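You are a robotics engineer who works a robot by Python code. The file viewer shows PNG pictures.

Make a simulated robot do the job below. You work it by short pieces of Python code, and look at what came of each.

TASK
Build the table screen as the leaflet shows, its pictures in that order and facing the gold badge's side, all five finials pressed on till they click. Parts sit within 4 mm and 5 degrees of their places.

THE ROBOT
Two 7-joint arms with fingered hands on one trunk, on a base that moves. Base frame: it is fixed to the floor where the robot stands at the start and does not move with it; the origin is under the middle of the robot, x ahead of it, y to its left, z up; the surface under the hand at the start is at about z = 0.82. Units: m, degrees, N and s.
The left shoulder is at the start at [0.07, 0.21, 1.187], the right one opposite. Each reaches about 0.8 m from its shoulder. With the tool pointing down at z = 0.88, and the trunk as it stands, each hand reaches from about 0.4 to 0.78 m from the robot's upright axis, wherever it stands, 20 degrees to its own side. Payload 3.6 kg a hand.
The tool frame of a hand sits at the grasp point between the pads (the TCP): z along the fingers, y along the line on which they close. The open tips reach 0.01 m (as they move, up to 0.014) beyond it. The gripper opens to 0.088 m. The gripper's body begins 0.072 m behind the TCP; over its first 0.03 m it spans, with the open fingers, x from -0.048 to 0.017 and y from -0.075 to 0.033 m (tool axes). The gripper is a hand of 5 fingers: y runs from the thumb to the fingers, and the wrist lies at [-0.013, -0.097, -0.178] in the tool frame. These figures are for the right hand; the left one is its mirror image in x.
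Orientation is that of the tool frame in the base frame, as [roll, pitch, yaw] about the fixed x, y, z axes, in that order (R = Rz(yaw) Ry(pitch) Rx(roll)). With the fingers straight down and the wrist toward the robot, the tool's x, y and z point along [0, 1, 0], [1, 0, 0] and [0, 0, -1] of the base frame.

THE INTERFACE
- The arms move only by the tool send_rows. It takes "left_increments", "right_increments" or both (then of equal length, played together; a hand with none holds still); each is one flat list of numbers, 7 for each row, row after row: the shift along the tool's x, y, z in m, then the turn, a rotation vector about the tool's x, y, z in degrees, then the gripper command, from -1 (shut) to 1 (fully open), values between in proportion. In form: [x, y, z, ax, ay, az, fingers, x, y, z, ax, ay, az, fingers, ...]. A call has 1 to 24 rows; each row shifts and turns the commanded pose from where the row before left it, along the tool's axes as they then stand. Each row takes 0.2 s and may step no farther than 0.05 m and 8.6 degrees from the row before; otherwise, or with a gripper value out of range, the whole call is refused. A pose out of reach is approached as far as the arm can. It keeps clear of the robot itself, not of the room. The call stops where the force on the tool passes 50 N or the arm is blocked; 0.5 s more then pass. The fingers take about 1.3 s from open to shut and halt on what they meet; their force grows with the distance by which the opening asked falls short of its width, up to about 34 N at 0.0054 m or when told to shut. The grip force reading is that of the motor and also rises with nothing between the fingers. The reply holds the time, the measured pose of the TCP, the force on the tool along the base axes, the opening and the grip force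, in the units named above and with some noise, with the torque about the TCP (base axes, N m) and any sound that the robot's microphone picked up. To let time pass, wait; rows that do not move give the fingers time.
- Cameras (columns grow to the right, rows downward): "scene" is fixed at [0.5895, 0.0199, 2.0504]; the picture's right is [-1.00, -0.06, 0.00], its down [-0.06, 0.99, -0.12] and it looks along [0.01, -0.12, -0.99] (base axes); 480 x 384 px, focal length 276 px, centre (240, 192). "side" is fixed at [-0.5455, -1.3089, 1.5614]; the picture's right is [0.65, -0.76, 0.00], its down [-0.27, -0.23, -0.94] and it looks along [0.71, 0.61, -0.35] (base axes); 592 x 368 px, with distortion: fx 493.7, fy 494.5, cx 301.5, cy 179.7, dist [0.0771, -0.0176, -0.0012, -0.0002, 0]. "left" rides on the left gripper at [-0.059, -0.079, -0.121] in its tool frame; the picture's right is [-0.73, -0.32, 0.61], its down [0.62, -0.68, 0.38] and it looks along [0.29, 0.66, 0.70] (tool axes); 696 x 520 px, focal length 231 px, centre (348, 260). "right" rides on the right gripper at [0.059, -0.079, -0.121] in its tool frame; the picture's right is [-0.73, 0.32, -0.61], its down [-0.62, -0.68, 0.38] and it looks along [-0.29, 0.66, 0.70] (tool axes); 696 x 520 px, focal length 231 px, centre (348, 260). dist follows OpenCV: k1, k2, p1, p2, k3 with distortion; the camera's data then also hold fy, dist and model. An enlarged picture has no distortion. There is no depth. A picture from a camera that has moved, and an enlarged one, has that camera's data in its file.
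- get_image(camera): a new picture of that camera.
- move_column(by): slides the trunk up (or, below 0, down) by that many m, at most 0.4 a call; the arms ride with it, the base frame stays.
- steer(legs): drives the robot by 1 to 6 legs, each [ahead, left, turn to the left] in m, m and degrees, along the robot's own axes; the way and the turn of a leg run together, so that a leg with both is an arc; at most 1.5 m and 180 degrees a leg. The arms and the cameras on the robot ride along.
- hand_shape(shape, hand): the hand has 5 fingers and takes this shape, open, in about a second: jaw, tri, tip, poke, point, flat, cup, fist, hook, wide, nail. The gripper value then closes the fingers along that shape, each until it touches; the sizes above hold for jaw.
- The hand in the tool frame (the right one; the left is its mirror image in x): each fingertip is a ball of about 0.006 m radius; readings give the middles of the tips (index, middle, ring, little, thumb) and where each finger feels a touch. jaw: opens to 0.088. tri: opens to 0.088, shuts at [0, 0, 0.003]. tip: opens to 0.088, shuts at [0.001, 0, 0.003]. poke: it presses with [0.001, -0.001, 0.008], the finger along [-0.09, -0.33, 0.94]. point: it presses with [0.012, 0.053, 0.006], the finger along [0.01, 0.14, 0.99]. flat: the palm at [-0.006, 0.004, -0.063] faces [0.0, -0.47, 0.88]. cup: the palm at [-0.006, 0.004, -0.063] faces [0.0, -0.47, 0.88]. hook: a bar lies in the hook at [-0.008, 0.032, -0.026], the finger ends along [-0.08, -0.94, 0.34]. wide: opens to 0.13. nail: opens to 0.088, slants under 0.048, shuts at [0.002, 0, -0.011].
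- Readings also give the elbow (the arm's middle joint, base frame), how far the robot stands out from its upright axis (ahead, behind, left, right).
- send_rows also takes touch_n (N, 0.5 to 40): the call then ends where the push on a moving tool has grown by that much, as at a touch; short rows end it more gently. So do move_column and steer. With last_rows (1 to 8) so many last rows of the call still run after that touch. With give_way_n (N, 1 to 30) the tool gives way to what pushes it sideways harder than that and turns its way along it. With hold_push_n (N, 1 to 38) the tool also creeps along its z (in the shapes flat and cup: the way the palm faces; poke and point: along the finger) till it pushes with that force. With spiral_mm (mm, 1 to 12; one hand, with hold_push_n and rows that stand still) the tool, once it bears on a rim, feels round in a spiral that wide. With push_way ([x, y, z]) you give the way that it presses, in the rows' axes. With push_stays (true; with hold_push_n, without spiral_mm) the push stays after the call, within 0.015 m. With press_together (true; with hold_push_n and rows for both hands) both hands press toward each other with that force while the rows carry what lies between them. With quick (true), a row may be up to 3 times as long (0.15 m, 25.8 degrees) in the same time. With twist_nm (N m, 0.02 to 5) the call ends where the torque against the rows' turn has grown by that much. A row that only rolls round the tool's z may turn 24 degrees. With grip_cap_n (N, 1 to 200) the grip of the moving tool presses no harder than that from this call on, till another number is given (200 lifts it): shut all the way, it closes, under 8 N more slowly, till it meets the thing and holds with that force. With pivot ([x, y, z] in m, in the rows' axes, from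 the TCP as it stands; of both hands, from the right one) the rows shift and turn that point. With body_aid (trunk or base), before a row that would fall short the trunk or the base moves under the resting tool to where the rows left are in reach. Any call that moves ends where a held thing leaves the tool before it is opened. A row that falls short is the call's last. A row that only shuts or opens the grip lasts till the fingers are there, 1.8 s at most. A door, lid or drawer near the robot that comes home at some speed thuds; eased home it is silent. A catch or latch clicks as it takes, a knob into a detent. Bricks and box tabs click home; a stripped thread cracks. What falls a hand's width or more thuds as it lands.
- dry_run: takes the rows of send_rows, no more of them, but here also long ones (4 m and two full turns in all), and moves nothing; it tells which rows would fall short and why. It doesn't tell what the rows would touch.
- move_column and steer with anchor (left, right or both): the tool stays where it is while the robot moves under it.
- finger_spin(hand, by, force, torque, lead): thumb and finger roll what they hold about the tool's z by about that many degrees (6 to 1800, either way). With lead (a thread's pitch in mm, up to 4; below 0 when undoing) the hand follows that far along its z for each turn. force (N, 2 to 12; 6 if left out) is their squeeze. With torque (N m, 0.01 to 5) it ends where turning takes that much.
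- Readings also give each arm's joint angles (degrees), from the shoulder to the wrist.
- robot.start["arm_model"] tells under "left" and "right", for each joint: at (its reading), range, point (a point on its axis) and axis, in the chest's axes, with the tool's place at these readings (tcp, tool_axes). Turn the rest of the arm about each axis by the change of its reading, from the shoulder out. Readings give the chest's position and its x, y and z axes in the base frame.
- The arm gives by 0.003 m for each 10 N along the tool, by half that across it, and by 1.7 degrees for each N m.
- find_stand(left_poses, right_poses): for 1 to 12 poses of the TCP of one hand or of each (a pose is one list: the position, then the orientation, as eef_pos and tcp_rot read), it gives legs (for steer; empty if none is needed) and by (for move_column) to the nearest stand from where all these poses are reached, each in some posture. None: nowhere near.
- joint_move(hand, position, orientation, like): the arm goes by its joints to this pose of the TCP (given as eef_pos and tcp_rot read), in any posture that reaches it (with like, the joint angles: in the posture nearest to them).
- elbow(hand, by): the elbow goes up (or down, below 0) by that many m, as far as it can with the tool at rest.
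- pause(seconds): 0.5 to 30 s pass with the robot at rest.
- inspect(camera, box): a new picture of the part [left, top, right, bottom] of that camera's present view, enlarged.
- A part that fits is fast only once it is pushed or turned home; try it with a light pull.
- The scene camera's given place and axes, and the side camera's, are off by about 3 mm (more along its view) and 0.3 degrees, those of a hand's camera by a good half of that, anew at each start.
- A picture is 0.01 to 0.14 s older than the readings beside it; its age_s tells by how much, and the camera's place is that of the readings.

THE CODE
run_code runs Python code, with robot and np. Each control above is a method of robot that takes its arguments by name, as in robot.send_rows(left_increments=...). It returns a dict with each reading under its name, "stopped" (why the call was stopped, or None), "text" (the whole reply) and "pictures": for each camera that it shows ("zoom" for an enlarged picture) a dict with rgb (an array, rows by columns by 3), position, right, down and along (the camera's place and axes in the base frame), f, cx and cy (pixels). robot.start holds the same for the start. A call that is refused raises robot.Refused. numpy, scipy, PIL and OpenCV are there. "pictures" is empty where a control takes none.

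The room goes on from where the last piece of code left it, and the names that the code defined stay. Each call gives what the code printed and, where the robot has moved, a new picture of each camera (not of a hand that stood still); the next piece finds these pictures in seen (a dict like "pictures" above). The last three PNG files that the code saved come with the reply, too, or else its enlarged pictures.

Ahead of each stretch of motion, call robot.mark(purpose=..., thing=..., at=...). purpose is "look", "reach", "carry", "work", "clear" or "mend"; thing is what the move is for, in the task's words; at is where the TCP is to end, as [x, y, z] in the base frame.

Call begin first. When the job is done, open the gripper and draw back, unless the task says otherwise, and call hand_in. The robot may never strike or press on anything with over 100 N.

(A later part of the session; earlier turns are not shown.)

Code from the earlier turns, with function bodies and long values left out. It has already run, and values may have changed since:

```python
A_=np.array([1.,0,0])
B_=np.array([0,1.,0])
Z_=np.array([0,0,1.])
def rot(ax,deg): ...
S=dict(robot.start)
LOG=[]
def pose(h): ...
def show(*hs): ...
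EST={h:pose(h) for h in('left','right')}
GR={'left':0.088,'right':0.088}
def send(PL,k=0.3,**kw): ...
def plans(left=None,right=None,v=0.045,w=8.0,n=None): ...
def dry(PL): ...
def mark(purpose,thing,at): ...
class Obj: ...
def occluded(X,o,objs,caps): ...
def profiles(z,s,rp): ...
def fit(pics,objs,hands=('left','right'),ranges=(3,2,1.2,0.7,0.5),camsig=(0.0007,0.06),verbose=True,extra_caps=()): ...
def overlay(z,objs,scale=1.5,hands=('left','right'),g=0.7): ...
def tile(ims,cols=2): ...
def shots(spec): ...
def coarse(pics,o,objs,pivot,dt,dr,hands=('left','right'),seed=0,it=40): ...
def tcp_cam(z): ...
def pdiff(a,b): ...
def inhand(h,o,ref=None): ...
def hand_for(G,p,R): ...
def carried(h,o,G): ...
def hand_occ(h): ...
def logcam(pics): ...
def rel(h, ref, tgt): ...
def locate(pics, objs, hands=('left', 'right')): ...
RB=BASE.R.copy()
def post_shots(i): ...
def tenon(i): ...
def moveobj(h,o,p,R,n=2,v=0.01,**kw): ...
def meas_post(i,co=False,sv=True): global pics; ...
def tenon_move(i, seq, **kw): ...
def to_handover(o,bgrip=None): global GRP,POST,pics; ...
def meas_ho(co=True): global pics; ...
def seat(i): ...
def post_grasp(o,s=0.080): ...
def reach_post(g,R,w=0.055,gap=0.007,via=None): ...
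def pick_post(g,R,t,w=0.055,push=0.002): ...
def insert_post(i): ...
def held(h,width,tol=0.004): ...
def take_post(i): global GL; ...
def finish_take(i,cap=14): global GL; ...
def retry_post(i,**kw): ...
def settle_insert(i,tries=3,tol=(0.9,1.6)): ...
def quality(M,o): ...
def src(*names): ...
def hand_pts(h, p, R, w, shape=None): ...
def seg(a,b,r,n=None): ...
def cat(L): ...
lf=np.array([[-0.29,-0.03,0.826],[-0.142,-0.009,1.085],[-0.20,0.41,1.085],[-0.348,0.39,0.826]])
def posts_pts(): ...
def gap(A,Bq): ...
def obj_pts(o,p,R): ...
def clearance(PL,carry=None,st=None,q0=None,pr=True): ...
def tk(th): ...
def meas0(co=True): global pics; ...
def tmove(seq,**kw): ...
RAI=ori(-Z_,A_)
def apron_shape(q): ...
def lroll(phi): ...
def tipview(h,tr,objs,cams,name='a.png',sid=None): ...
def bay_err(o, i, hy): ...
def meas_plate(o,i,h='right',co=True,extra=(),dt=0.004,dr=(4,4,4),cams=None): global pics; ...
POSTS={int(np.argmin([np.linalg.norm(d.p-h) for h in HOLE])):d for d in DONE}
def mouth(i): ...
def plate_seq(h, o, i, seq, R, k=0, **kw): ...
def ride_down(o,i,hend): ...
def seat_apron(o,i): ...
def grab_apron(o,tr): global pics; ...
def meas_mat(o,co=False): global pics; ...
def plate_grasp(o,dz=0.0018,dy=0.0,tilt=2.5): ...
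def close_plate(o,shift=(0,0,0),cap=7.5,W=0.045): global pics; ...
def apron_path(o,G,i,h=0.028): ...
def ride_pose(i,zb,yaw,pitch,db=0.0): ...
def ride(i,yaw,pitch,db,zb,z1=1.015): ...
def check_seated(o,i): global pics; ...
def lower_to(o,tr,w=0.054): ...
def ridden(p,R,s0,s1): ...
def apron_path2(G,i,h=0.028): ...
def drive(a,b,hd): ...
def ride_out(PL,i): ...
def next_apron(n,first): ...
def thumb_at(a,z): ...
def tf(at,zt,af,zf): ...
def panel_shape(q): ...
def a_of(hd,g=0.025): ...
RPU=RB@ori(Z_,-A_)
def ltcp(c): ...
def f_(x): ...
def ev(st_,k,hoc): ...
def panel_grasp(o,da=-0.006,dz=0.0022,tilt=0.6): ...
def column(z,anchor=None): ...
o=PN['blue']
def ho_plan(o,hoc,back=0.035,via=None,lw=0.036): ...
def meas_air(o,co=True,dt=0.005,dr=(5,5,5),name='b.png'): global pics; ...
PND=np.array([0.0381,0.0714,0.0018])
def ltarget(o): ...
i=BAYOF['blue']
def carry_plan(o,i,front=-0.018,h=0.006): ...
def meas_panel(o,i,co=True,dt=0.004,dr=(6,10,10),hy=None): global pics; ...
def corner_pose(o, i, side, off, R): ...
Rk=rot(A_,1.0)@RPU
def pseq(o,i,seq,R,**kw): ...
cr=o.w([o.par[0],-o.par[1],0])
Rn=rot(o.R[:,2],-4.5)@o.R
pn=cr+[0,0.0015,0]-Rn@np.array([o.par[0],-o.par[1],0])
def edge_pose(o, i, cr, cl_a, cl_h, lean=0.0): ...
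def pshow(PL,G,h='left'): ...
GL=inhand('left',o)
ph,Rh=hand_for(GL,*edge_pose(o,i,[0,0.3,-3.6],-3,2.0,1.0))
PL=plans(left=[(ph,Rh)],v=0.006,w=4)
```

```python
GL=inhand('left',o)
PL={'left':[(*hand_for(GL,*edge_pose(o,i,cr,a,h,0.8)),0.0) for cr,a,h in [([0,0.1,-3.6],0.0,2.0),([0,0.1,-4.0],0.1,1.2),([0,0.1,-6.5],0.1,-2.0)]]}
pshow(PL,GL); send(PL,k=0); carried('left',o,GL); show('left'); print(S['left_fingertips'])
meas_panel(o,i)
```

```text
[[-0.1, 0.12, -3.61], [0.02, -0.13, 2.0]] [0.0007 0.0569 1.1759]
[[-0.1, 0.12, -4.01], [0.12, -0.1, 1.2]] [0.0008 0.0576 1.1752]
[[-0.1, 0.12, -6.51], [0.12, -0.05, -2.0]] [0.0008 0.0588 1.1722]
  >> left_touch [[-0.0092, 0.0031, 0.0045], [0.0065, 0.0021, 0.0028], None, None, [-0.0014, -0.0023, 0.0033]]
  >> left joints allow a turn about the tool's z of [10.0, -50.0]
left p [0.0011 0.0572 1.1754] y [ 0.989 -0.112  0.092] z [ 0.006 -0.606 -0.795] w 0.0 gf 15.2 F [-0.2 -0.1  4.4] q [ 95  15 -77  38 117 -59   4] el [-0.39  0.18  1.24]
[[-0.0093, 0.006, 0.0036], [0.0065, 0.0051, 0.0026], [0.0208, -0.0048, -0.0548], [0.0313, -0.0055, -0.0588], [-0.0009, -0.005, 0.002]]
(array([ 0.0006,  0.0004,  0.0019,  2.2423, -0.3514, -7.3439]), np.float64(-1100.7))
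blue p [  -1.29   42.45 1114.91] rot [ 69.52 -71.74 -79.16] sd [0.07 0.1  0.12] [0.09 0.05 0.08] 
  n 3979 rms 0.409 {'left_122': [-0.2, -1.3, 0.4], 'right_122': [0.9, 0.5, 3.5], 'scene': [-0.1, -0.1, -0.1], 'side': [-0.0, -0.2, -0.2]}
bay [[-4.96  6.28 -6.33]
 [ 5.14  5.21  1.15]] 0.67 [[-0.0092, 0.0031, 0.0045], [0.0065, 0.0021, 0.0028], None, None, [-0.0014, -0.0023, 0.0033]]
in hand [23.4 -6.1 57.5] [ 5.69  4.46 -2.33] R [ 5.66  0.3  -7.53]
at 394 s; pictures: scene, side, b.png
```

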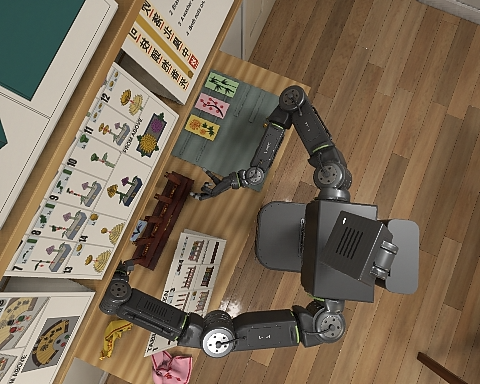

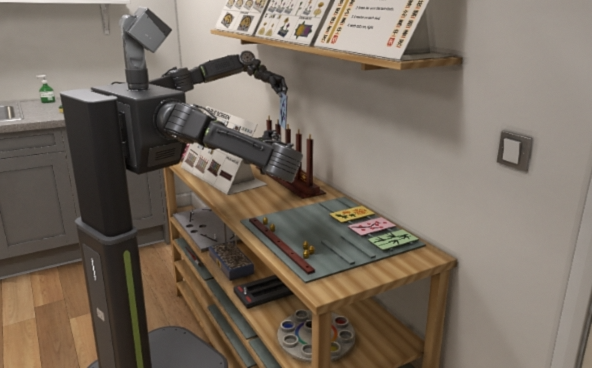

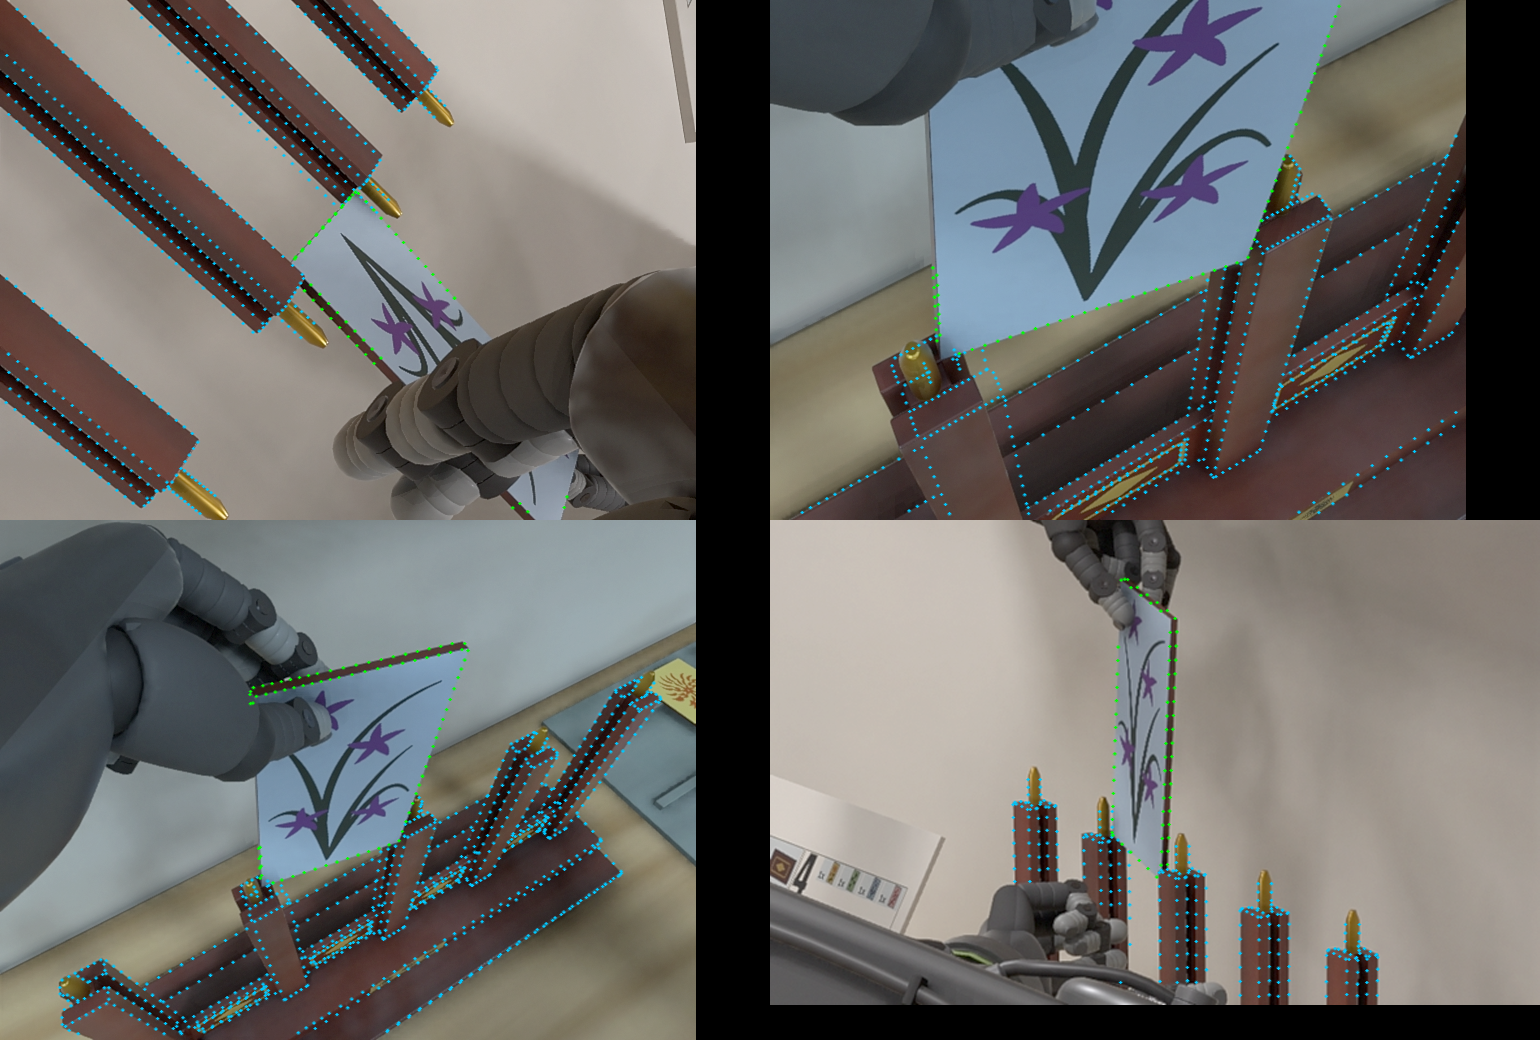

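```python
print(RAI.round(3), lf)
print(LOG[-1]['text'][:1500])
for n,l in enumerate(LOG):
    for h in('right','left'):
        t=l.get(h+'_touch')
        if t and l[h+'_finger_force']>2 and n>len(LOG)-95:
            print(n,round(l['time'],1) if 'time' in l else '',h[0],'f',l[h+'_finger_force'],[None if x is None else (np.array(x)*1000).round(1).tolist() for x in (t[0],t[1],t[4])],(l['stopped'] or '')[:40])
```

```text
[[ 0. -0.  1.]
 [-1. -0.  0.]
 [ 0. -1.  0.]] [[-0.29  -0.03   0.826]
 [-0.142 -0.009  1.085]
 [-0.2    0.41   1.085]
 [-0.348  0.39   0.826]]
clock: 393.1
left_eef_pos: [0.9457, 0.073, 1.1754]
left_tcp_rot: [173.4, 36.8, 59.9]
left_wrist_force: [-0.2, 0.0, 4.4]
left_torque: [-0.01, -0.01, -0.01]
left_gripper_width: 0.0
left_finger_force: 15.2
left_shape: tri
left_fingertips: [[-0.0093, 0.006, 0.0036], [0.0065, 0.0051, 0.0026], [0.0208, -0.0048, -0.0548], [0.0313, -0.0055, -0.0588], [-0.0009, -0.005, 0.002]]
left_touch: [[-0.0092, 0.0031, 0.0045], [0.0065, 0.0021, 0.0028], -, -, [-0.0014, -0.0023, 0.0033]]
left_joint angles: [95.0, 15.3, -77.2, 38.5, 116.7, -59.4, 4.0]
left_elbow: [0.6235, 0.3203, 1.243]
right_eef_pos: [0.7449, -0.1268, 1.0583]
right_tcp_rot: [-113.0, 89.9, -132.6]
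right_wrist_force: [-0.5, 0.4, 0.2]
right_torque: [0.0, 0.0, 0.01]
right_gripper_width: 0.0865
right_finger_force: 0.1
right_shape: tri
right_fingertips: [[0.0081, 0.0496, 0.0013], [-0.0075, 0.0498, 0.0028], [-0.0208, -0.006, -0.0469], [-0.0316, -0.0072, -0.0516], [0.0005, -0.0491, 0.0007]]
right_joint angles: [53.5, 66.9, -82.8, 137.0, -34.9, -52.0, 9.3]
right_elbow: [0.4202, -0.4184, 1.1277]
left joints allow a turn about the tool's z of: [10.0, -50.0]
trunk travel left (down, up): [-0.745, 0.195]
robot x, y, heading: [0.2482, 0.0751, -2.3]
stands out: [0.754, 0.267, 0.332, 0.544]
chest position: [0.2474, 0.0706, 1.2089]
chest axes: [[0.9993, -0.0376, -0.0023], [0.0376, 0.9993, 0.0006], [0.0023, -0.0007, 1.0]]
88  l f 25.8 [[-0.2, 9.1, 4.8], None, [0.7, -8.7, 3.6]] 
89  l f 25.6 [[0.3, 9.1, 3.1], None, [0.1, -9.2, 2.9]] 
90  l f 25.8 [[-1.3, 9.2, 2.8], None, [-2.5, -9.4, 3.2]] 
91  l f 26.1 [[0.3, 9.4, 3.4], None, [-2.0, -9.6, 3.3]] 
92  l f 26.4 [[0.0, 8.4, 4.3], None, [-1.2, -8.9, 3.1]] 
93  l f 25.8 [[0.6, 5.5, 3.7], [2.3, -4.2, -31.6], [13.3, -6.9, 0.2]] 
98  l f 20.1 [[1.0, 14.1, 1.8], None, [0.2, -6.0, 2.1]] 
99  l f 19.9 [[0.3, 14.3, 1.6], None, [0.2, -5.9, 0.9]] 
100  l f 20.0 [[-0.1, 12.8, 1.5], None, [-0.1, -6.7, 1.2]] 
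101  r f 20.5 [[0.1, 11.8, 2.2], None, [0.6, -7.5, 0.8]] 
101  l f 19.7 [[-0.7, 13.4, 2.0], None, [0.3, -6.4, 0.2]] 
102  r f 19.7 [[-0.2, 11.9, 1.6], None, [1.1, -8.4, 0.7]] 
103  r f 19.9 [[-0.3, 11.4, 2.7], None, [1.1, -7.6, 0.2]] 
104  r f 19.7 [[-0.1, 12.3, 2.5], None, [0.2, -7.9, 1.6]] 
105  r f 19.7 [[-0.6, 12.2, 2.5], None, [0.9, -8.4, 2.5]] 
106  r f 20.1 [[-0.3, 12.3, 2.6], None, [1.1, -8.4, 2.0]] 
107  r f 19.7 [[-0.7, 12.0, 1.4], None, [0.2, -8.1, 1.8]] 
108  r f 20.2 [[0.8, 12.0, 1.8], None, [-1.3, -8.1, 0.9]] stopped in row 7 (right hand): the force
113  r f 10.2 [[7.0, 20.0, 3.6], [-7.1, 20.6, 4.2], [0.8, -24.9, 2.8]] 
114  r f 10.4 [[7.8, 20.3, 3.2], [-7.2, 18.7, 3.6], [-0.4, -26.0, 2.8]] 
115  r f 10.4 [[7.3, 19.6, 2.3], [-6.5, 18.7, 2.9], [0.7, -26.3, 2.5]] 
116  r f 10.0 [[6.8, 18.6, 3.0], [-6.4, 19.7, 2.9], [1.0, -25.7, 3.4]] 
117  r f 10.2 [[6.5, 19.0, 3.0], [-6.9, 19.1, 2.5], [1.1, -25.8, 3.0]] 
118  r f 10.3 [[7.9, 20.0, 2.4], [-6.4, 18.7, 3.3], [0.7, -25.2, 2.8]] 
123  r f 9.6 [[8.3, 20.3, 3.7], [-6.6, 19.3, 4.1], [-2.0, -22.5, 7.8]] 
126  r f 7.7 [[7.8, 22.2, 2.4], [-7.6, 22.6, 3.1], [-0.6, -23.1, 2.9]] 
127  r f 7.2 [[6.4, 22.0, 2.7], [-7.3, 21.0, 2.6], [0.0, -23.0, 3.2]] 
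128  r f 7.2 [[8.1, 22.2, 2.8], [-7.4, 22.1, 3.3], [0.5, -22.6, 2.7]] 
129  r f 6.6 [[8.7, 22.3, 3.2], [-6.7, 22.4, 3.6], [0.5, -23.2, 3.1]] 
130  r f 7.9 [[7.6, 21.5, 3.0], [-8.3, 22.1, 3.2], [0.6, -22.9, 3.7]] 
136  r f 7.5 [[8.5, 19.0, 2.6], [-7.9, 18.8, 3.0], [-0.3, -26.4, 2.8]] 
137  r f 7.1 [[6.5, 20.7, 3.2], [-7.7, 18.4, 2.1], [0.1, -26.4, 3.3]] 
138  r f 7.5 [[7.0, 19.9, 3.1], [-7.3, 19.3, 3.4], [-0.3, -26.3, 2.6]] 
139  r f 7.7 [[7.7, 20.2, 3.9], [-7.6, 20.2, 2.7], [0.1, -25.6, 2.9]] 
140  r f 7.8 [[8.1, 19.4, 4.4], [-7.7, 20.7, 2.7], [-0.2, -25.3, 3.9]] 
141  r f 7.3 [[7.4, 19.4, 3.9], [-7.8, 20.4, 2.5], [0.1, -25.5, 2.4]] 
147  r f 5.0 [[6.7, 13.7, 5.6], [-5.5, 13.5, 7.6], [0.4, -11.4, 4.3]] stopped in row 3 (right hand): the held 
156  r f 4.9 [[7.0, 22.6, 3.1], [-6.7, 21.5, 3.1], [-0.2, -23.9, 2.5]] 
157  r f 4.8 [[7.2, 22.4, 4.2], [-7.4, 21.9, 2.6], [-0.1, -23.3, 2.2]] 
158  r f 5.5 [[7.5, 22.0, 4.8], [-7.7, 22.4, 3.8], [0.3, -23.2, 2.6]] 
159  r f 5.0 [[7.1, 22.1, 4.2], [-6.5, 22.1, 4.5], [0.5, -23.1, 1.4]] 
160  r f 4.7 [[7.6, 22.8, 2.9], [-8.1, 22.3, 2.9], [0.8, -23.3, 4.3]] 
168  r f 7.2 [[8.0, 37.3, 3.4], [-7.5, 37.5, 3.0], [-1.6, -39.8, -0.5]] 
169  r f 7.5 [[7.4, 36.8, 2.6], [-7.3, 36.8, 3.4], [-1.0, -39.3, 0.3]] 
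170  r f 7.8 [[8.8, 36.6, 2.1], [-8.1, 36.5, 3.4], [-1.0, -39.4, 0.4]] 
171  r f 8.0 [[7.3, 37.1, 3.5], [-7.1, 37.0, 2.2], [-0.4, -40.0, 1.3]] 
172  r f 8.0 [[8.8, 37.7, 2.7], [-7.4, 37.5, 2.2], [0.0, -38.4, 1.2]] 
172  l f 14.4 [[-8.5, 2.2, 3.4], [8.4, 1.5, 3.1], [0.3, -2.4, 2.2]] 
173  l f 15.1 [[-6.5, 2.1, 3.0], [9.2, 1.9, 2.9], [0.9, -2.1, 2.1]] 
174  l f 14.9 [[-5.0, 2.5, 2.5], [10.1, 2.1, 3.5], [1.0, -2.4, 2.0]] 
175  l f 14.6 [[-5.7, 0.2, 3.7], [7.4, 3.8, 4.0], [3.4, -2.3, 2.1]] 
176  l f 15.2 [[-4.4, 1.8, 2.5], [7.1, 2.0, 3.1], [0.4, -2.4, 3.0]] 
177  l f 15.1 [[-7.4, 0.6, 3.1], [5.0, 2.3, 2.5], [-0.1, -2.2, 2.7]] 
178  l f 15.0 [[-9.7, 3.1, 3.2], [6.0, 1.8, 2.8], [-1.8, -1.7, 3.3]] 
179  l f 14.8 [[-9.4, 3.4, 3.0], [4.6, 1.2, 2.9], [-2.3, -2.2, 2.1]] 
180  l f 15.0 [[-8.6, 3.1, 2.9], [4.5, 1.0, 2.5], [-2.5, -2.7, 2.9]] 
181  l f 15.2 [[-9.2, 3.1, 4.5], [6.5, 2.1, 2.8], [-1.4, -2.3, 3.3]]
at 394 s; pictures: none, as the robot has not moved
```

```python
for n,l in enumerate(LOG[:90]):
    for h in('right','left'):
        t=l.get(h+'_touch')
        if t and l[h+'_finger_force']>2:
            print(n,l['clock'],h[0],l[h+'_shape'],'f',l[h+'_finger_force'],[None if x is None else (np.array(x)*1000).round(1).tolist() for x in (t[0],t[1],t[4])],(l['stopped'] or '')[:40])
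```

```text
7 15.8 r jaw f 34.1 [[4.1, 14.5, 0.9], [-9.3, 11.5, 1.0], [3.4, -5.8, -1.1]] 
8 17.5 r jaw f 34.5 [[5.1, 14.0, 1.6], [-8.8, 13.3, 1.4], [0.9, -6.5, -1.1]] 
9 21.4 r jaw f 34.1 [[2.7, 13.1, 2.0], [-10.3, 10.9, 2.1], [-2.3, -8.1, -0.4]] 
10 23.9 r jaw f 34.3 [[6.8, 13.3, 2.3], [-10.4, 12.2, 1.6], [-0.3, -7.5, 0.9]] 
11 25.2 r jaw f 34.2 [[9.9, 13.1, 2.2], [-9.3, 10.6, 1.1], [0.6, -7.8, 0.0]] 
12 26.8 r jaw f 34.0 [[5.9, 13.2, 1.8], [-9.3, 11.7, 1.8], [0.7, -7.6, 0.1]] 
12 26.8 l tri f 25.5 [[-2.1, -2.8, 1.4], [7.4, 11.3, 4.5], [1.6, -6.2, 1.7]] 
13 28.3 l tri f 34.0 [None, [7.7, 13.8, 4.5], [0.3, -3.5, 0.8]] 
14 29.5 l tri f 33.8 [None, [7.8, 14.3, 4.0], [-0.3, -2.7, 0.7]] 
15 31.2 r jaw f 11.6 [[5.8, 8.1, 2.9], [-8.7, 7.9, 3.2], [0.4, -11.7, 1.8]] 
15 31.2 l tri f 23.8 [None, [8.1, 14.3, 4.5], [0.2, -3.9, 1.4]] 
16 32.9 r jaw f 11.7 [[6.3, 9.7, 2.7], [-8.1, 8.4, 3.2], [1.0, -11.9, 1.6]] 
17 34.2 r jaw f 11.8 [[6.3, 8.7, 3.5], [-7.5, 7.5, 2.8], [0.6, -12.0, 2.8]] 
18 35.1 r jaw f 12.1 [[5.6, 8.6, 2.9], [-8.1, 7.6, 3.1], [1.3, -11.8, 3.5]] 
19 37.6 r jaw f 11.6 [[4.4, 9.2, 3.3], [-7.9, 8.0, 3.6], [1.5, -11.4, 2.5]] 
19 37.6 l tip f 29.9 [[-0.7, 8.4, 2.7], None, [0.1, -8.2, 1.6]] 
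20 40.0 l tip f 34.1 [[-0.9, 8.9, 2.4], None, [0.4, -9.2, -0.1]] 
21 42.9 l tip f 34.4 [[-0.9, 8.9, 1.9], None, [-0.2, -9.0, 0.9]] 
22 44.9 l tip f 33.7 [[-0.4, 9.4, 1.9], None, [-0.4, -8.6, 0.6]] 
23 46.9 l tip f 34.0 [[-1.2, 8.8, 2.6], None, [0.2, -8.5, 1.5]] 
24 49.1 l tip f 33.8 [[-0.8, 10.0, 2.4], None, [-0.3, -8.1, 0.6]] 
25 50.0 l tip f 34.6 [[-1.3, 9.8, 2.1], None, [-0.5, -7.8, 0.2]] 
26 51.3 l tip f 34.4 [[-0.9, 10.4, 2.4], None, [-1.1, -7.9, 1.3]] 
31 62.9 r tip f 19.6 [[-0.2, 9.6, 1.4], None, [0.8, -9.2, 1.3]] 
32 67.2 r tip f 20.7 [[-0.4, 10.2, 2.5], None, [0.0, -9.8, 1.1]] 
33 69.6 r tip f 20.1 [[-0.2, 11.2, 2.1], None, [-0.5, -9.8, 1.1]] 
33 69.6 l tip f 33.8 [[-1.7, 10.1, 1.6], None, [-1.6, -8.2, 1.0]] 
34 71.9 l tip f 34.5 [[-1.1, 8.9, 1.7], None, [-0.9, -9.9, 1.2]] 
35 75.1 l tip f 33.9 [[-1.2, 8.9, 2.4], None, [-3.9, -8.2, 1.5]] 
36 76.3 l tip f 22.0 [[-0.6, 9.0, 2.0], None, [0.6, -9.2, 0.8]] 
37 78.3 l tip f 22.1 [[-1.0, 7.9, 1.7], None, [0.0, -10.0, 0.5]] stopped in row 7 (left hand): the force 
38 79.3 l tip f 21.6 [[-0.3, 8.1, 1.4], None, [0.5, -10.6, 2.2]] 
39 81.2 l tip f 22.0 [[-0.9, 8.7, 1.8], None, [0.3, -9.5, 2.8]] 
40 83.2 l tip f 22.1 [[-1.1, 7.8, 1.6], None, [-1.2, -10.4, 0.8]] 
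44 93.4 r tip f 19.2 [[0.6, 9.5, 1.7], None, [-1.0, -10.1, 1.0]] 
45 97.5 r tip f 20.2 [[0.6, 9.6, 2.5], None, [0.4, -9.6, 1.0]] 
46 100.0 r tip f 20.0 [[1.4, 10.2, 2.5], None, [0.2, -9.8, 0.6]] 
46 100.0 l tip f 22.4 [[-1.2, 9.0, 2.4], [2.8, 1.4, -28.8], [-0.6, -9.0, 1.0]] 
47 102.3 l tip f 22.0 [[-0.8, 9.1, 2.0], None, [0.2, -9.5, 1.6]] 
48 104.9 l tip f 22.4 [[-2.0, 8.8, 2.1], None, [0.1, -9.0, 1.0]] 
49 106.1 l tip f 21.8 [[-0.6, 8.6, 2.4], None, [-0.7, -8.6, 1.1]] 
50 106.8 l tip f 21.4 [[-0.6, 9.4, 1.6], None, [-0.5, -8.7, 0.5]] 
51 108.6 l tip f 22.1 [[-1.4, 7.9, 2.1], None, [-0.7, -10.3, 1.8]] 
52 110.5 l tip f 22.4 [[-1.3, 7.7, 2.5], None, [0.3, -8.1, 1.4]] 
59 125.7 r tip f 19.8 [[1.4, 9.8, 2.4], None, [0.9, -10.7, 0.6]] 
60 129.7 r tip f 20.5 [[0.2, 9.6, 2.1], None, [-0.1, -10.1, 1.0]] 
61 132.8 r tip f 20.0 [[1.2, 10.5, 1.2], None, [2.0, -9.9, 1.3]] stopped in row 6 (left hand): the held t
61 132.8 l tip f 10.8 [None, None, [-4.6, -5.3, 0.3]] stopped in row 6 (left hand): the held t
62 133.7 r tip f 10.0 [[1.4, 9.3, 3.6], None, [0.3, -11.1, 2.4]] 
63 134.5 r tip f 8.6 [[1.1, 9.3, 3.1], None, [0.1, -10.7, 2.1]] 
64 136.4 r tip f 9.2 [[-0.9, 8.3, 3.2], None, [-1.3, -11.2, 2.2]] 
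65 137.2 r tip f 9.4 [[0.2, 9.4, 2.2], None, [0.0, -11.1, 2.1]] 
66 138.5 r tip f 9.4 [[0.9, 9.2, 2.8], None, [0.4, -11.4, 1.9]] 
67 140.2 r tip f 9.0 [[1.2, 9.9, 3.4], None, [1.0, -11.0, 1.8]] 
67 140.2 l tip f 13.8 [[0.1, 9.0, 3.4], None, [-0.3, -9.7, 1.4]] 
68 142.4 l tip f 14.2 [[-1.0, 8.6, 3.2], None, [0.5, -10.7, 1.7]] 
69 144.3 l tip f 13.9 [[-1.4, 8.5, 2.5], None, [-2.0, -9.4, 2.2]] 
70 145.4 l tip f 14.0 [[-1.3, 8.0, 3.2], None, [-2.1, -9.6, 1.9]] 
71 146.4 l tip f 14.2 [[-0.4, 8.2, 3.6], None, [-3.2, -10.4, 2.6]] 
72 148.3 l tip f 14.7 [[0.3, 8.2, 2.8], None, [-1.5, -9.6, 2.4]] stopped in row 6 (left hand): the force 
73 149.3 l tip f 25.6 [[0.1, 7.4, 3.0], None, [2.7, -10.2, 2.2]] 
74 150.1 l tip f 25.4 [[-1.1, 8.1, 2.8], None, [1.2, -9.5, 1.9]] 
75 151.1 l tip f 26.4 [[-0.9, 8.5, 4.2], None, [-1.1, -9.6, 2.3]] 
76 151.7 l tip f 26.2 [[-0.9, 8.5, 3.3], None, [-0.9, -9.8, 2.0]] 
77 153.0 l tip f 26.5 [[-1.3, 7.5, 2.9], None, [-0.9, -10.4, 1.6]] 
78 154.7 l tip f 25.8 [[-1.2, 7.7, 2.8], None, [-0.8, -10.5, 1.3]] 
79 156.7 l tip f 25.9 [[-1.0, 7.8, 3.5], None, [-1.3, -9.2, 2.6]] 
83 166.3 r tip f 14.4 [[0.0, 8.6, 3.0], None, [0.3, -10.8, 2.2]] 
84 170.6 r tip f 13.2 [[1.0, 8.5, 2.3], None, [0.4, -10.6, 1.5]] 
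85 172.1 r tip f 14.4 [[1.2, 8.7, 3.1], None, [0.9, -11.5, 2.3]] 
86 172.9 r tip f 14.5 [[0.8, 9.0, 3.0], None, [0.9, -11.7, 1.6]] 
87 174.6 r tip f 14.0 [[1.1, 9.2, 3.4], None, [1.3, -11.5, 2.2]] 
87 174.6 l tip f 25.8 [[-0.9, 8.9, 3.6], None, [0.1, -10.0, 2.3]] 
88 176.8 l tip f 25.8 [[-0.2, 9.1, 4.8], None, [0.7, -8.7, 3.6]] 
89 178.4 l tip f 25.6 [[0.3, 9.1, 3.1], None, [0.1, -9.2, 2.9]]
at 394 s; pictures: none, as the robot has not moved
```

```python
p,R=pose('left'); pe,Re=EST['left']
send({'left':[(pe+[0,-0.001,0.004],Re,0.0),(pe+[0,-0.002,0.010],Re,0.0)]},k=0)
pe,Re=EST['left']
send({'left':[(pe+[0,0,0.001],Re,0.0)]*2},k=0,grip_cap_n=5); show('left'); print(S['left_fingertips'])
o.p=o.p+[0,-0.002,0.009]
meas_panel(o,i)
```

```text
>> left_touch [[-0.0093, 0.002, 0.0028], [0.0069, 0.0025, 0.0031], None, None, [0.0, -0.0006, 0.0034]]
  >> left joints allow a turn about the tool's z of [10.0, -50.0]
  >> left_touch [[-0.0074, 0.0024, 0.0033], [0.0069, 0.0027, 0.004], None, None, [0.0003, -0.0028, 0.0033]]
  >> left joints allow a turn about the tool's z of [10.0, -50.0]
left p [0.0024 0.0571 1.1834] y [ 0.99  -0.108  0.092] z [ 0.008 -0.605 -0.796] w 0.0 gf 5.9 F [ 0.1  0.5 -0.1] q [ 96  15 -77  38 116 -60   4] el [-0.38  0.18  1.25]
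[[-0.0076, 0.0063, 0.0038], [0.0068, 0.0069, 0.0032], [0.0208, -0.0048, -0.0548], [0.0313, -0.0055, -0.0588], [0.0014, -0.0058, 0.0029]]
(array([ 0.0008,  0.0016, -0.0014, -1.5219, -0.7274, -6.5856]), np.float64(-1188.2))
blue p [  -1.4    40.77 1122.68] rot [ 65.81 -78.07 -82.42] sd [0.06 0.09 0.1 ] [0.08 0.05 0.07] 
  n 4211 rms 0.38 {'left_123': [1.0, -0.9, 0.9], 'right_123': [1.1, 0.4, 3.4], 'scene': [0.1, -0.2, -0.3], 'side': [-0.0, -0.2, -0.2]}
bay [[-7.78  3.41  2.16]
 [10.84  0.86  7.9 ]] -0.28 [[-0.0074, 0.0024, 0.0033], [0.0069, 0.0027, 0.004], None, None, [0.0003, -0.0028, 0.0033]]
in hand [24.  -6.9 58.2] [8.65 2.76 3.6 ] R [  4.25  -0.8  -14.1 ]
at 395 s; pictures: scene, left, side, b.png
```

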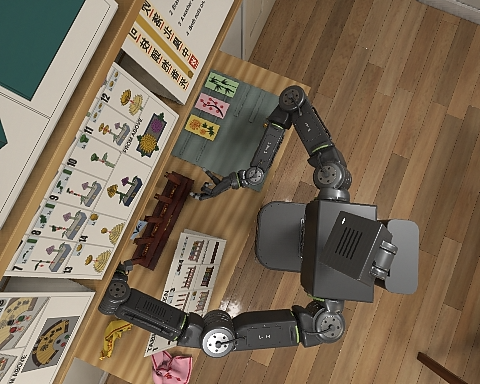

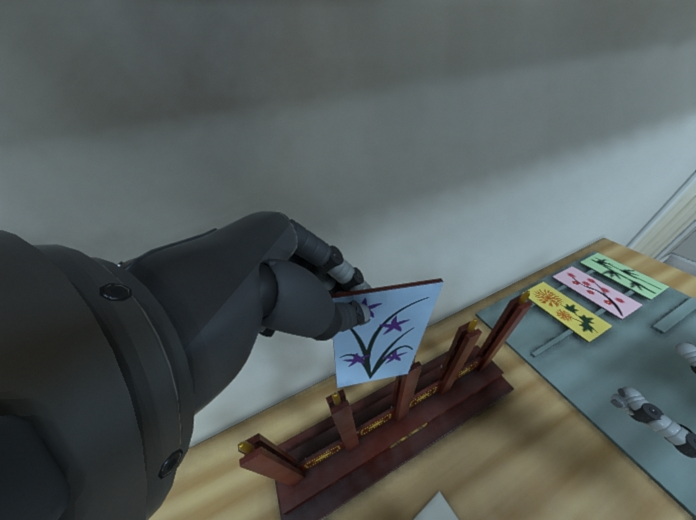

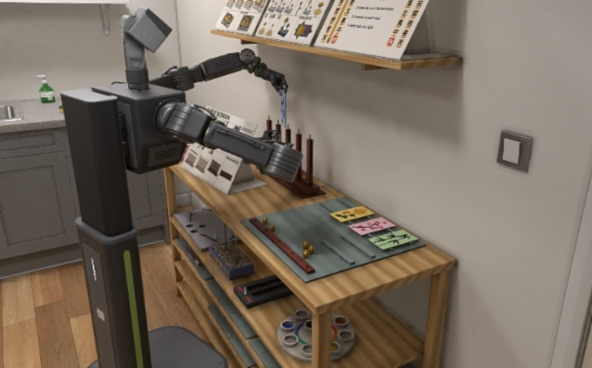

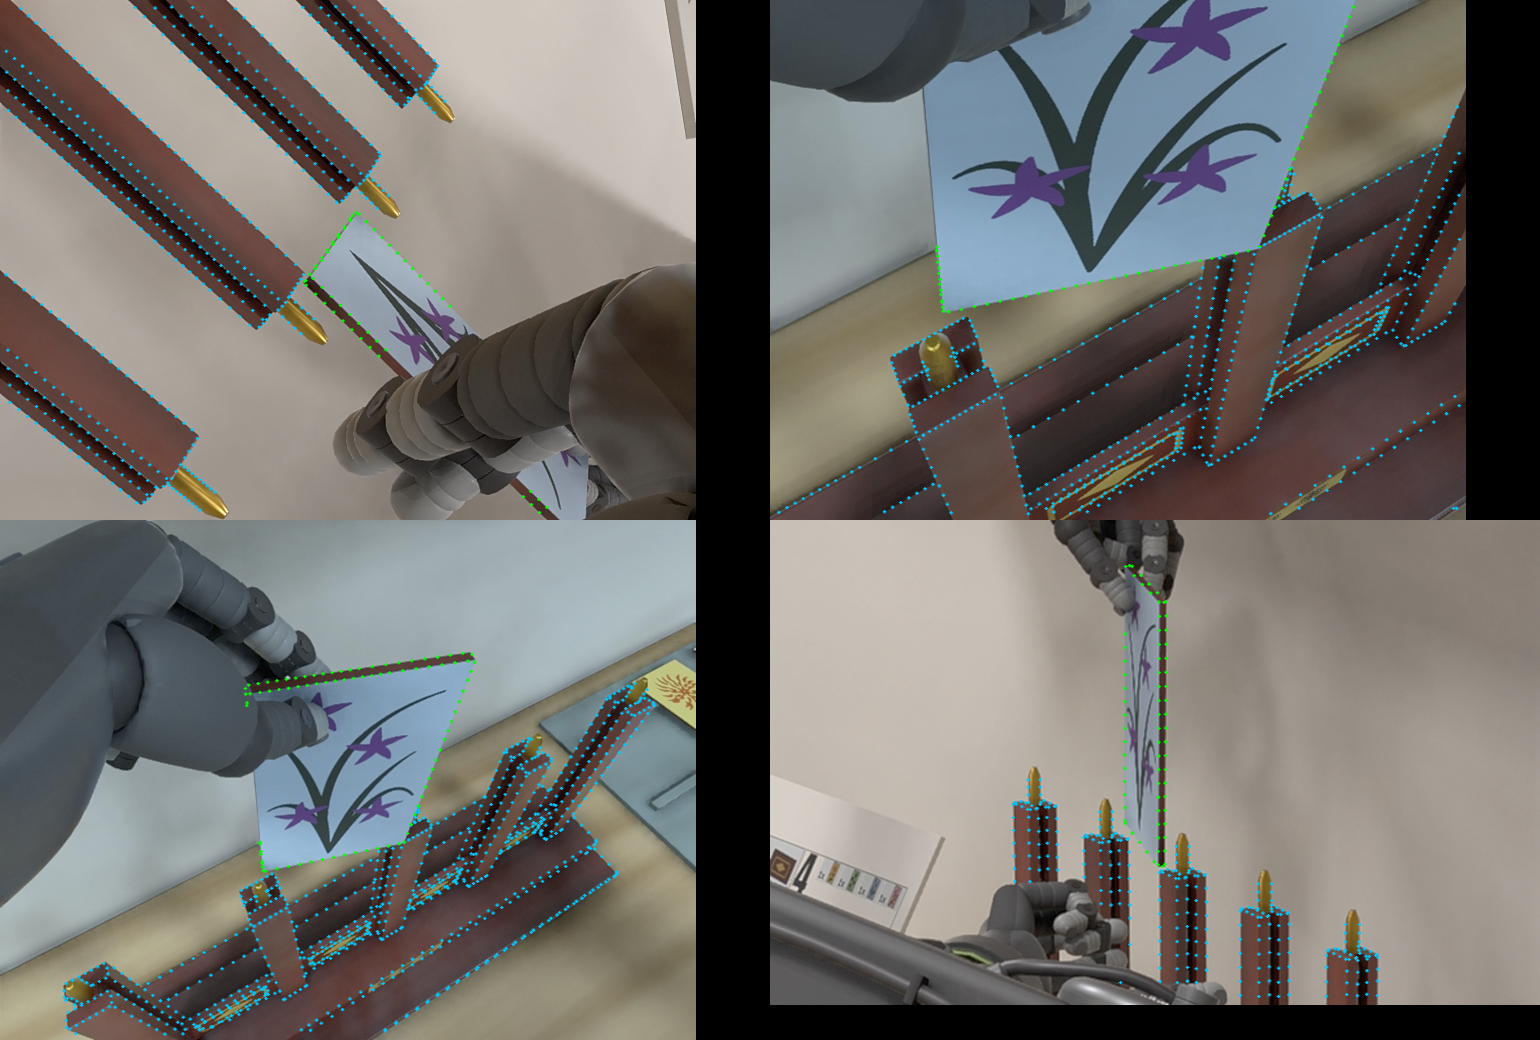

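```python
GL=inhand('left',o); ph,Rh=hand_for(GL,*edge_pose(o,i,[0,0.2,2.5],0,3.3,0.0))
PL=plans(left=[(ph,Rh)],v=0.006,w=4.5); clearance(PL,carry=('left',o,GL)); pshow(PL,GL); print(dry(PL)[:80])
send(PL,k=0); carried('left',o,GL); show('left'); print(S['left_fingertips'])
meas_panel(o,i)
```

```text
n 5 {'Ljm': (21, 0), 'Lshelf': (19, 0), 'Rjm': (7, 0), 'o-post': (1, 3)} {'left': [90, 22, -69, 58, 93, -53, 34]}
[[-6.95, 2.85, 2.17], [9.4, 0.88, 7.29]] [0.0003 0.0576 1.1828]
[[-5.19, 1.86, 2.23], [6.58, 0.82, 6.11]] [-0.0006  0.0592  1.1821]
[[-3.26, 1.06, 2.31], [3.87, 0.65, 4.96]] [-0.0015  0.0608  1.1813]
[[-1.19, 0.45, 2.43], [1.27, 0.36, 3.85]] [-0.0025  0.0624  1.1805]
[[-0.11, 0.22, 2.49], [0.01, 0.17, 3.3]] [-0.0029  0.0632  1.1801]
every row is in reach
  >> left_touch [[-0.0082, 0.0017, 0.0036], [0.0084, 0.0022, 0.0036], None, None, [-0.0004, -0.0019, 0.0029]]
  >> left joints allow a turn about the tool's z of [50.0, -60.0]
left p [-0.0027  0.0609  1.1802] y [0.988 0.137 0.077] z [ 0.147 -0.639 -0.755] w 0.0 gf 5.7 F [ 0.2  0.2 -0.1] q [ 98  25 -87  59 110 -45  32] el [-0.41  0.23  1.25]
[[-0.0076, 0.0063, 0.0038], [0.0079, 0.0063, 0.0032], [0.0207, -0.0041, -0.0535], [0.0313, -0.0055, -0.0588], [0.0004, -0.0073, 0.0031]]
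(array([-0.0022, -0.    , -0.0003,  4.4729, -3.3372,  8.4199]), np.float64(-955.7))
blue p [   2.2    48.46 1119.62] rot [ 79.15 -62.92 -64.99] sd [0.07 0.09 0.13] [0.09 0.05 0.09] 
  n 3924 rms 0.392 {'left_124': [-0.2, -1.1, 1.2], 'right_124': [1.0, 0.4, 3.3], 'scene': [0.1, -0.0, -0.1], 'side': [-0.1, -0.2, -0.1]}
bay [[12.73 11.77 -0.99]
 [ 1.59 10.63  5.31]] -3.67 [[-0.0082, 0.0017, 0.0036], [0.0084, 0.0022, 0.0036], None, None, [-0.0004, -0.0019, 0.0029]]
in hand [28.2 -1.2 56.9] [ 0.48  7.49 -0.62] R [ 5.01 -3.31  8.36]
at 397 s; pictures: scene, left, side, b.png
```

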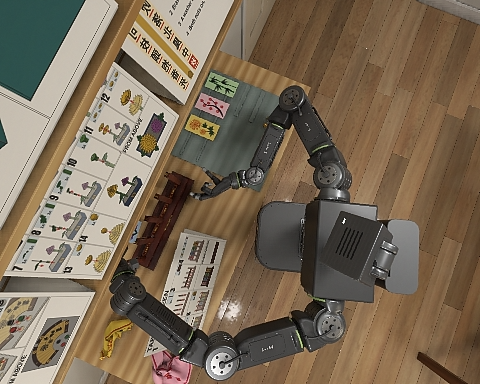

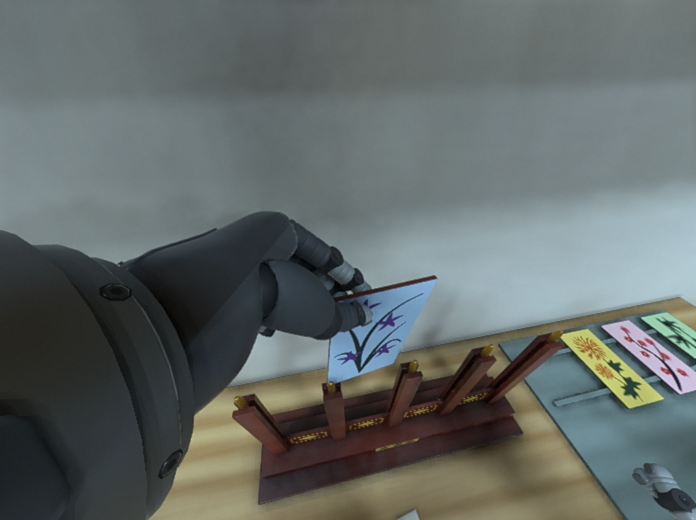

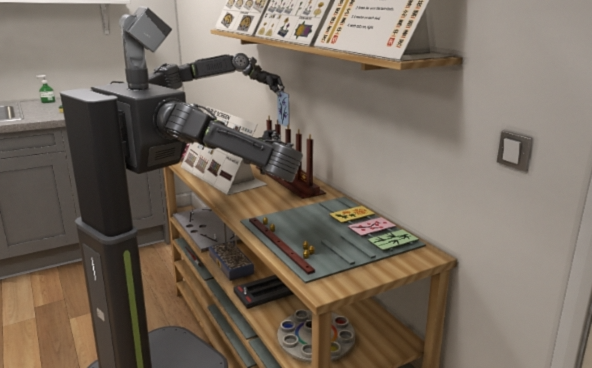

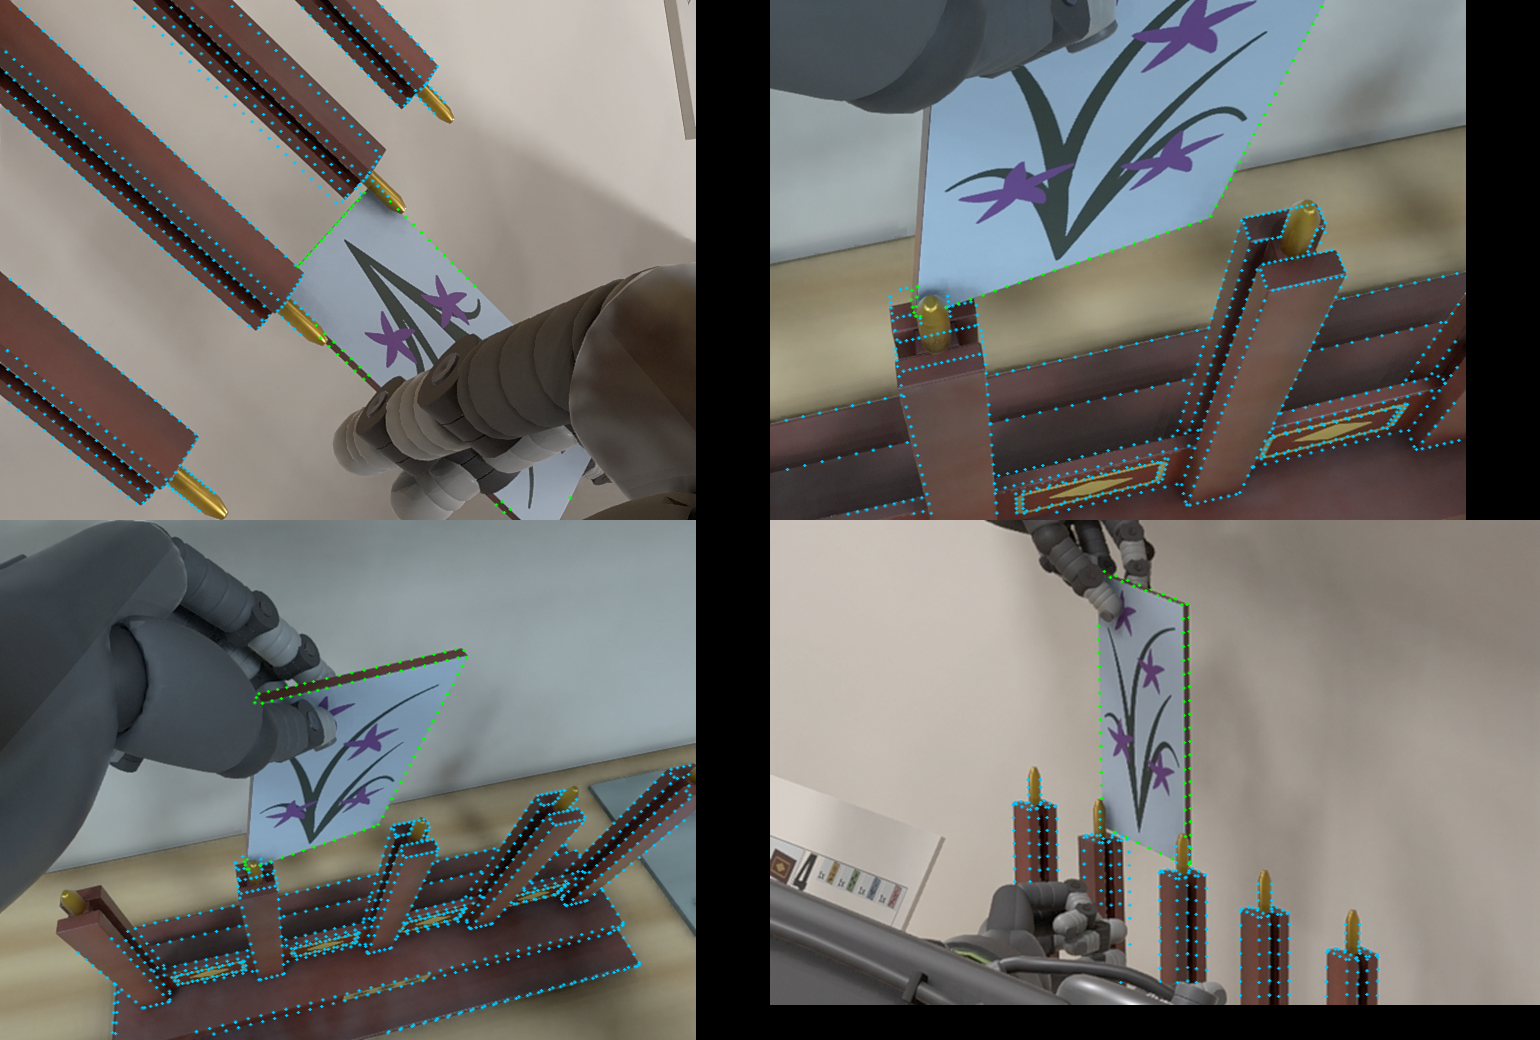

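```python
pe,Re=EST['left']
send({'left':[(pe+[0.0005,-0.002,0.003],Re,0.0),(pe+[0.001,-0.0065,0.005],Re,0.0),(pe+[0.0,-0.0095,0.005],Re,0.0)]},k=0); show('left'); print(S['left_fingertips'])
o.p=o.p+[-0.002,-0.009,0.005]
meas_panel(o,i)
```

```text
>> left_touch [[-0.0075, 0.0022, 0.0041], [0.0075, 0.0021, 0.0042], None, None, [-0.001, -0.0025, 0.0033]]
  >> left joints allow a turn about the tool's z of [50.0, -60.0]
left p [-0.0034  0.0532  1.1838] y [0.988 0.137 0.077] z [ 0.147 -0.637 -0.757] w 0.0 gf 5.0 F [ 0.   0.  -0.3] q [ 99  24 -87  59 109 -45  33] el [-0.41  0.22  1.26]
[[-0.0071, 0.006, 0.0041], [0.0079, 0.006, 0.0034], [0.0207, -0.0041, -0.0535], [0.0313, -0.0055, -0.0588], [0.0004, -0.0073, 0.0031]]
(array([ 0.0031, -0.0007, -0.0002, -0.5548,  1.0442, -0.8897]), np.float64(-1028.9))
blue p [   2.02   38.22 1124.76] rot [ 77.68 -63.12 -65.91] sd [0.07 0.1  0.11] [0.09 0.05 0.09] 
  n 4262 rms 0.378 {'left_125': [0.7, -1.3, 0.8], 'right_125': [1.1, 0.4, 3.4], 'scene': [0.2, -0.2, -0.3], 'side': [-0.1, -0.2, -0.1]}
bay [[10.7   0.79  4.25]
 [ 0.88 -0.13 10.13]] -2.59 [[-0.0075, 0.0022, 0.0041], [0.0075, 0.0021, 0.0042], None, None, [-0.001, -0.0025, 0.0033]]
in hand [27.7 -2.6 56.8] [ 1.83  7.02 -0.52] R [ 4.59 -2.3   7.41]
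at 398 s; pictures: scene, left, side, b.png
```

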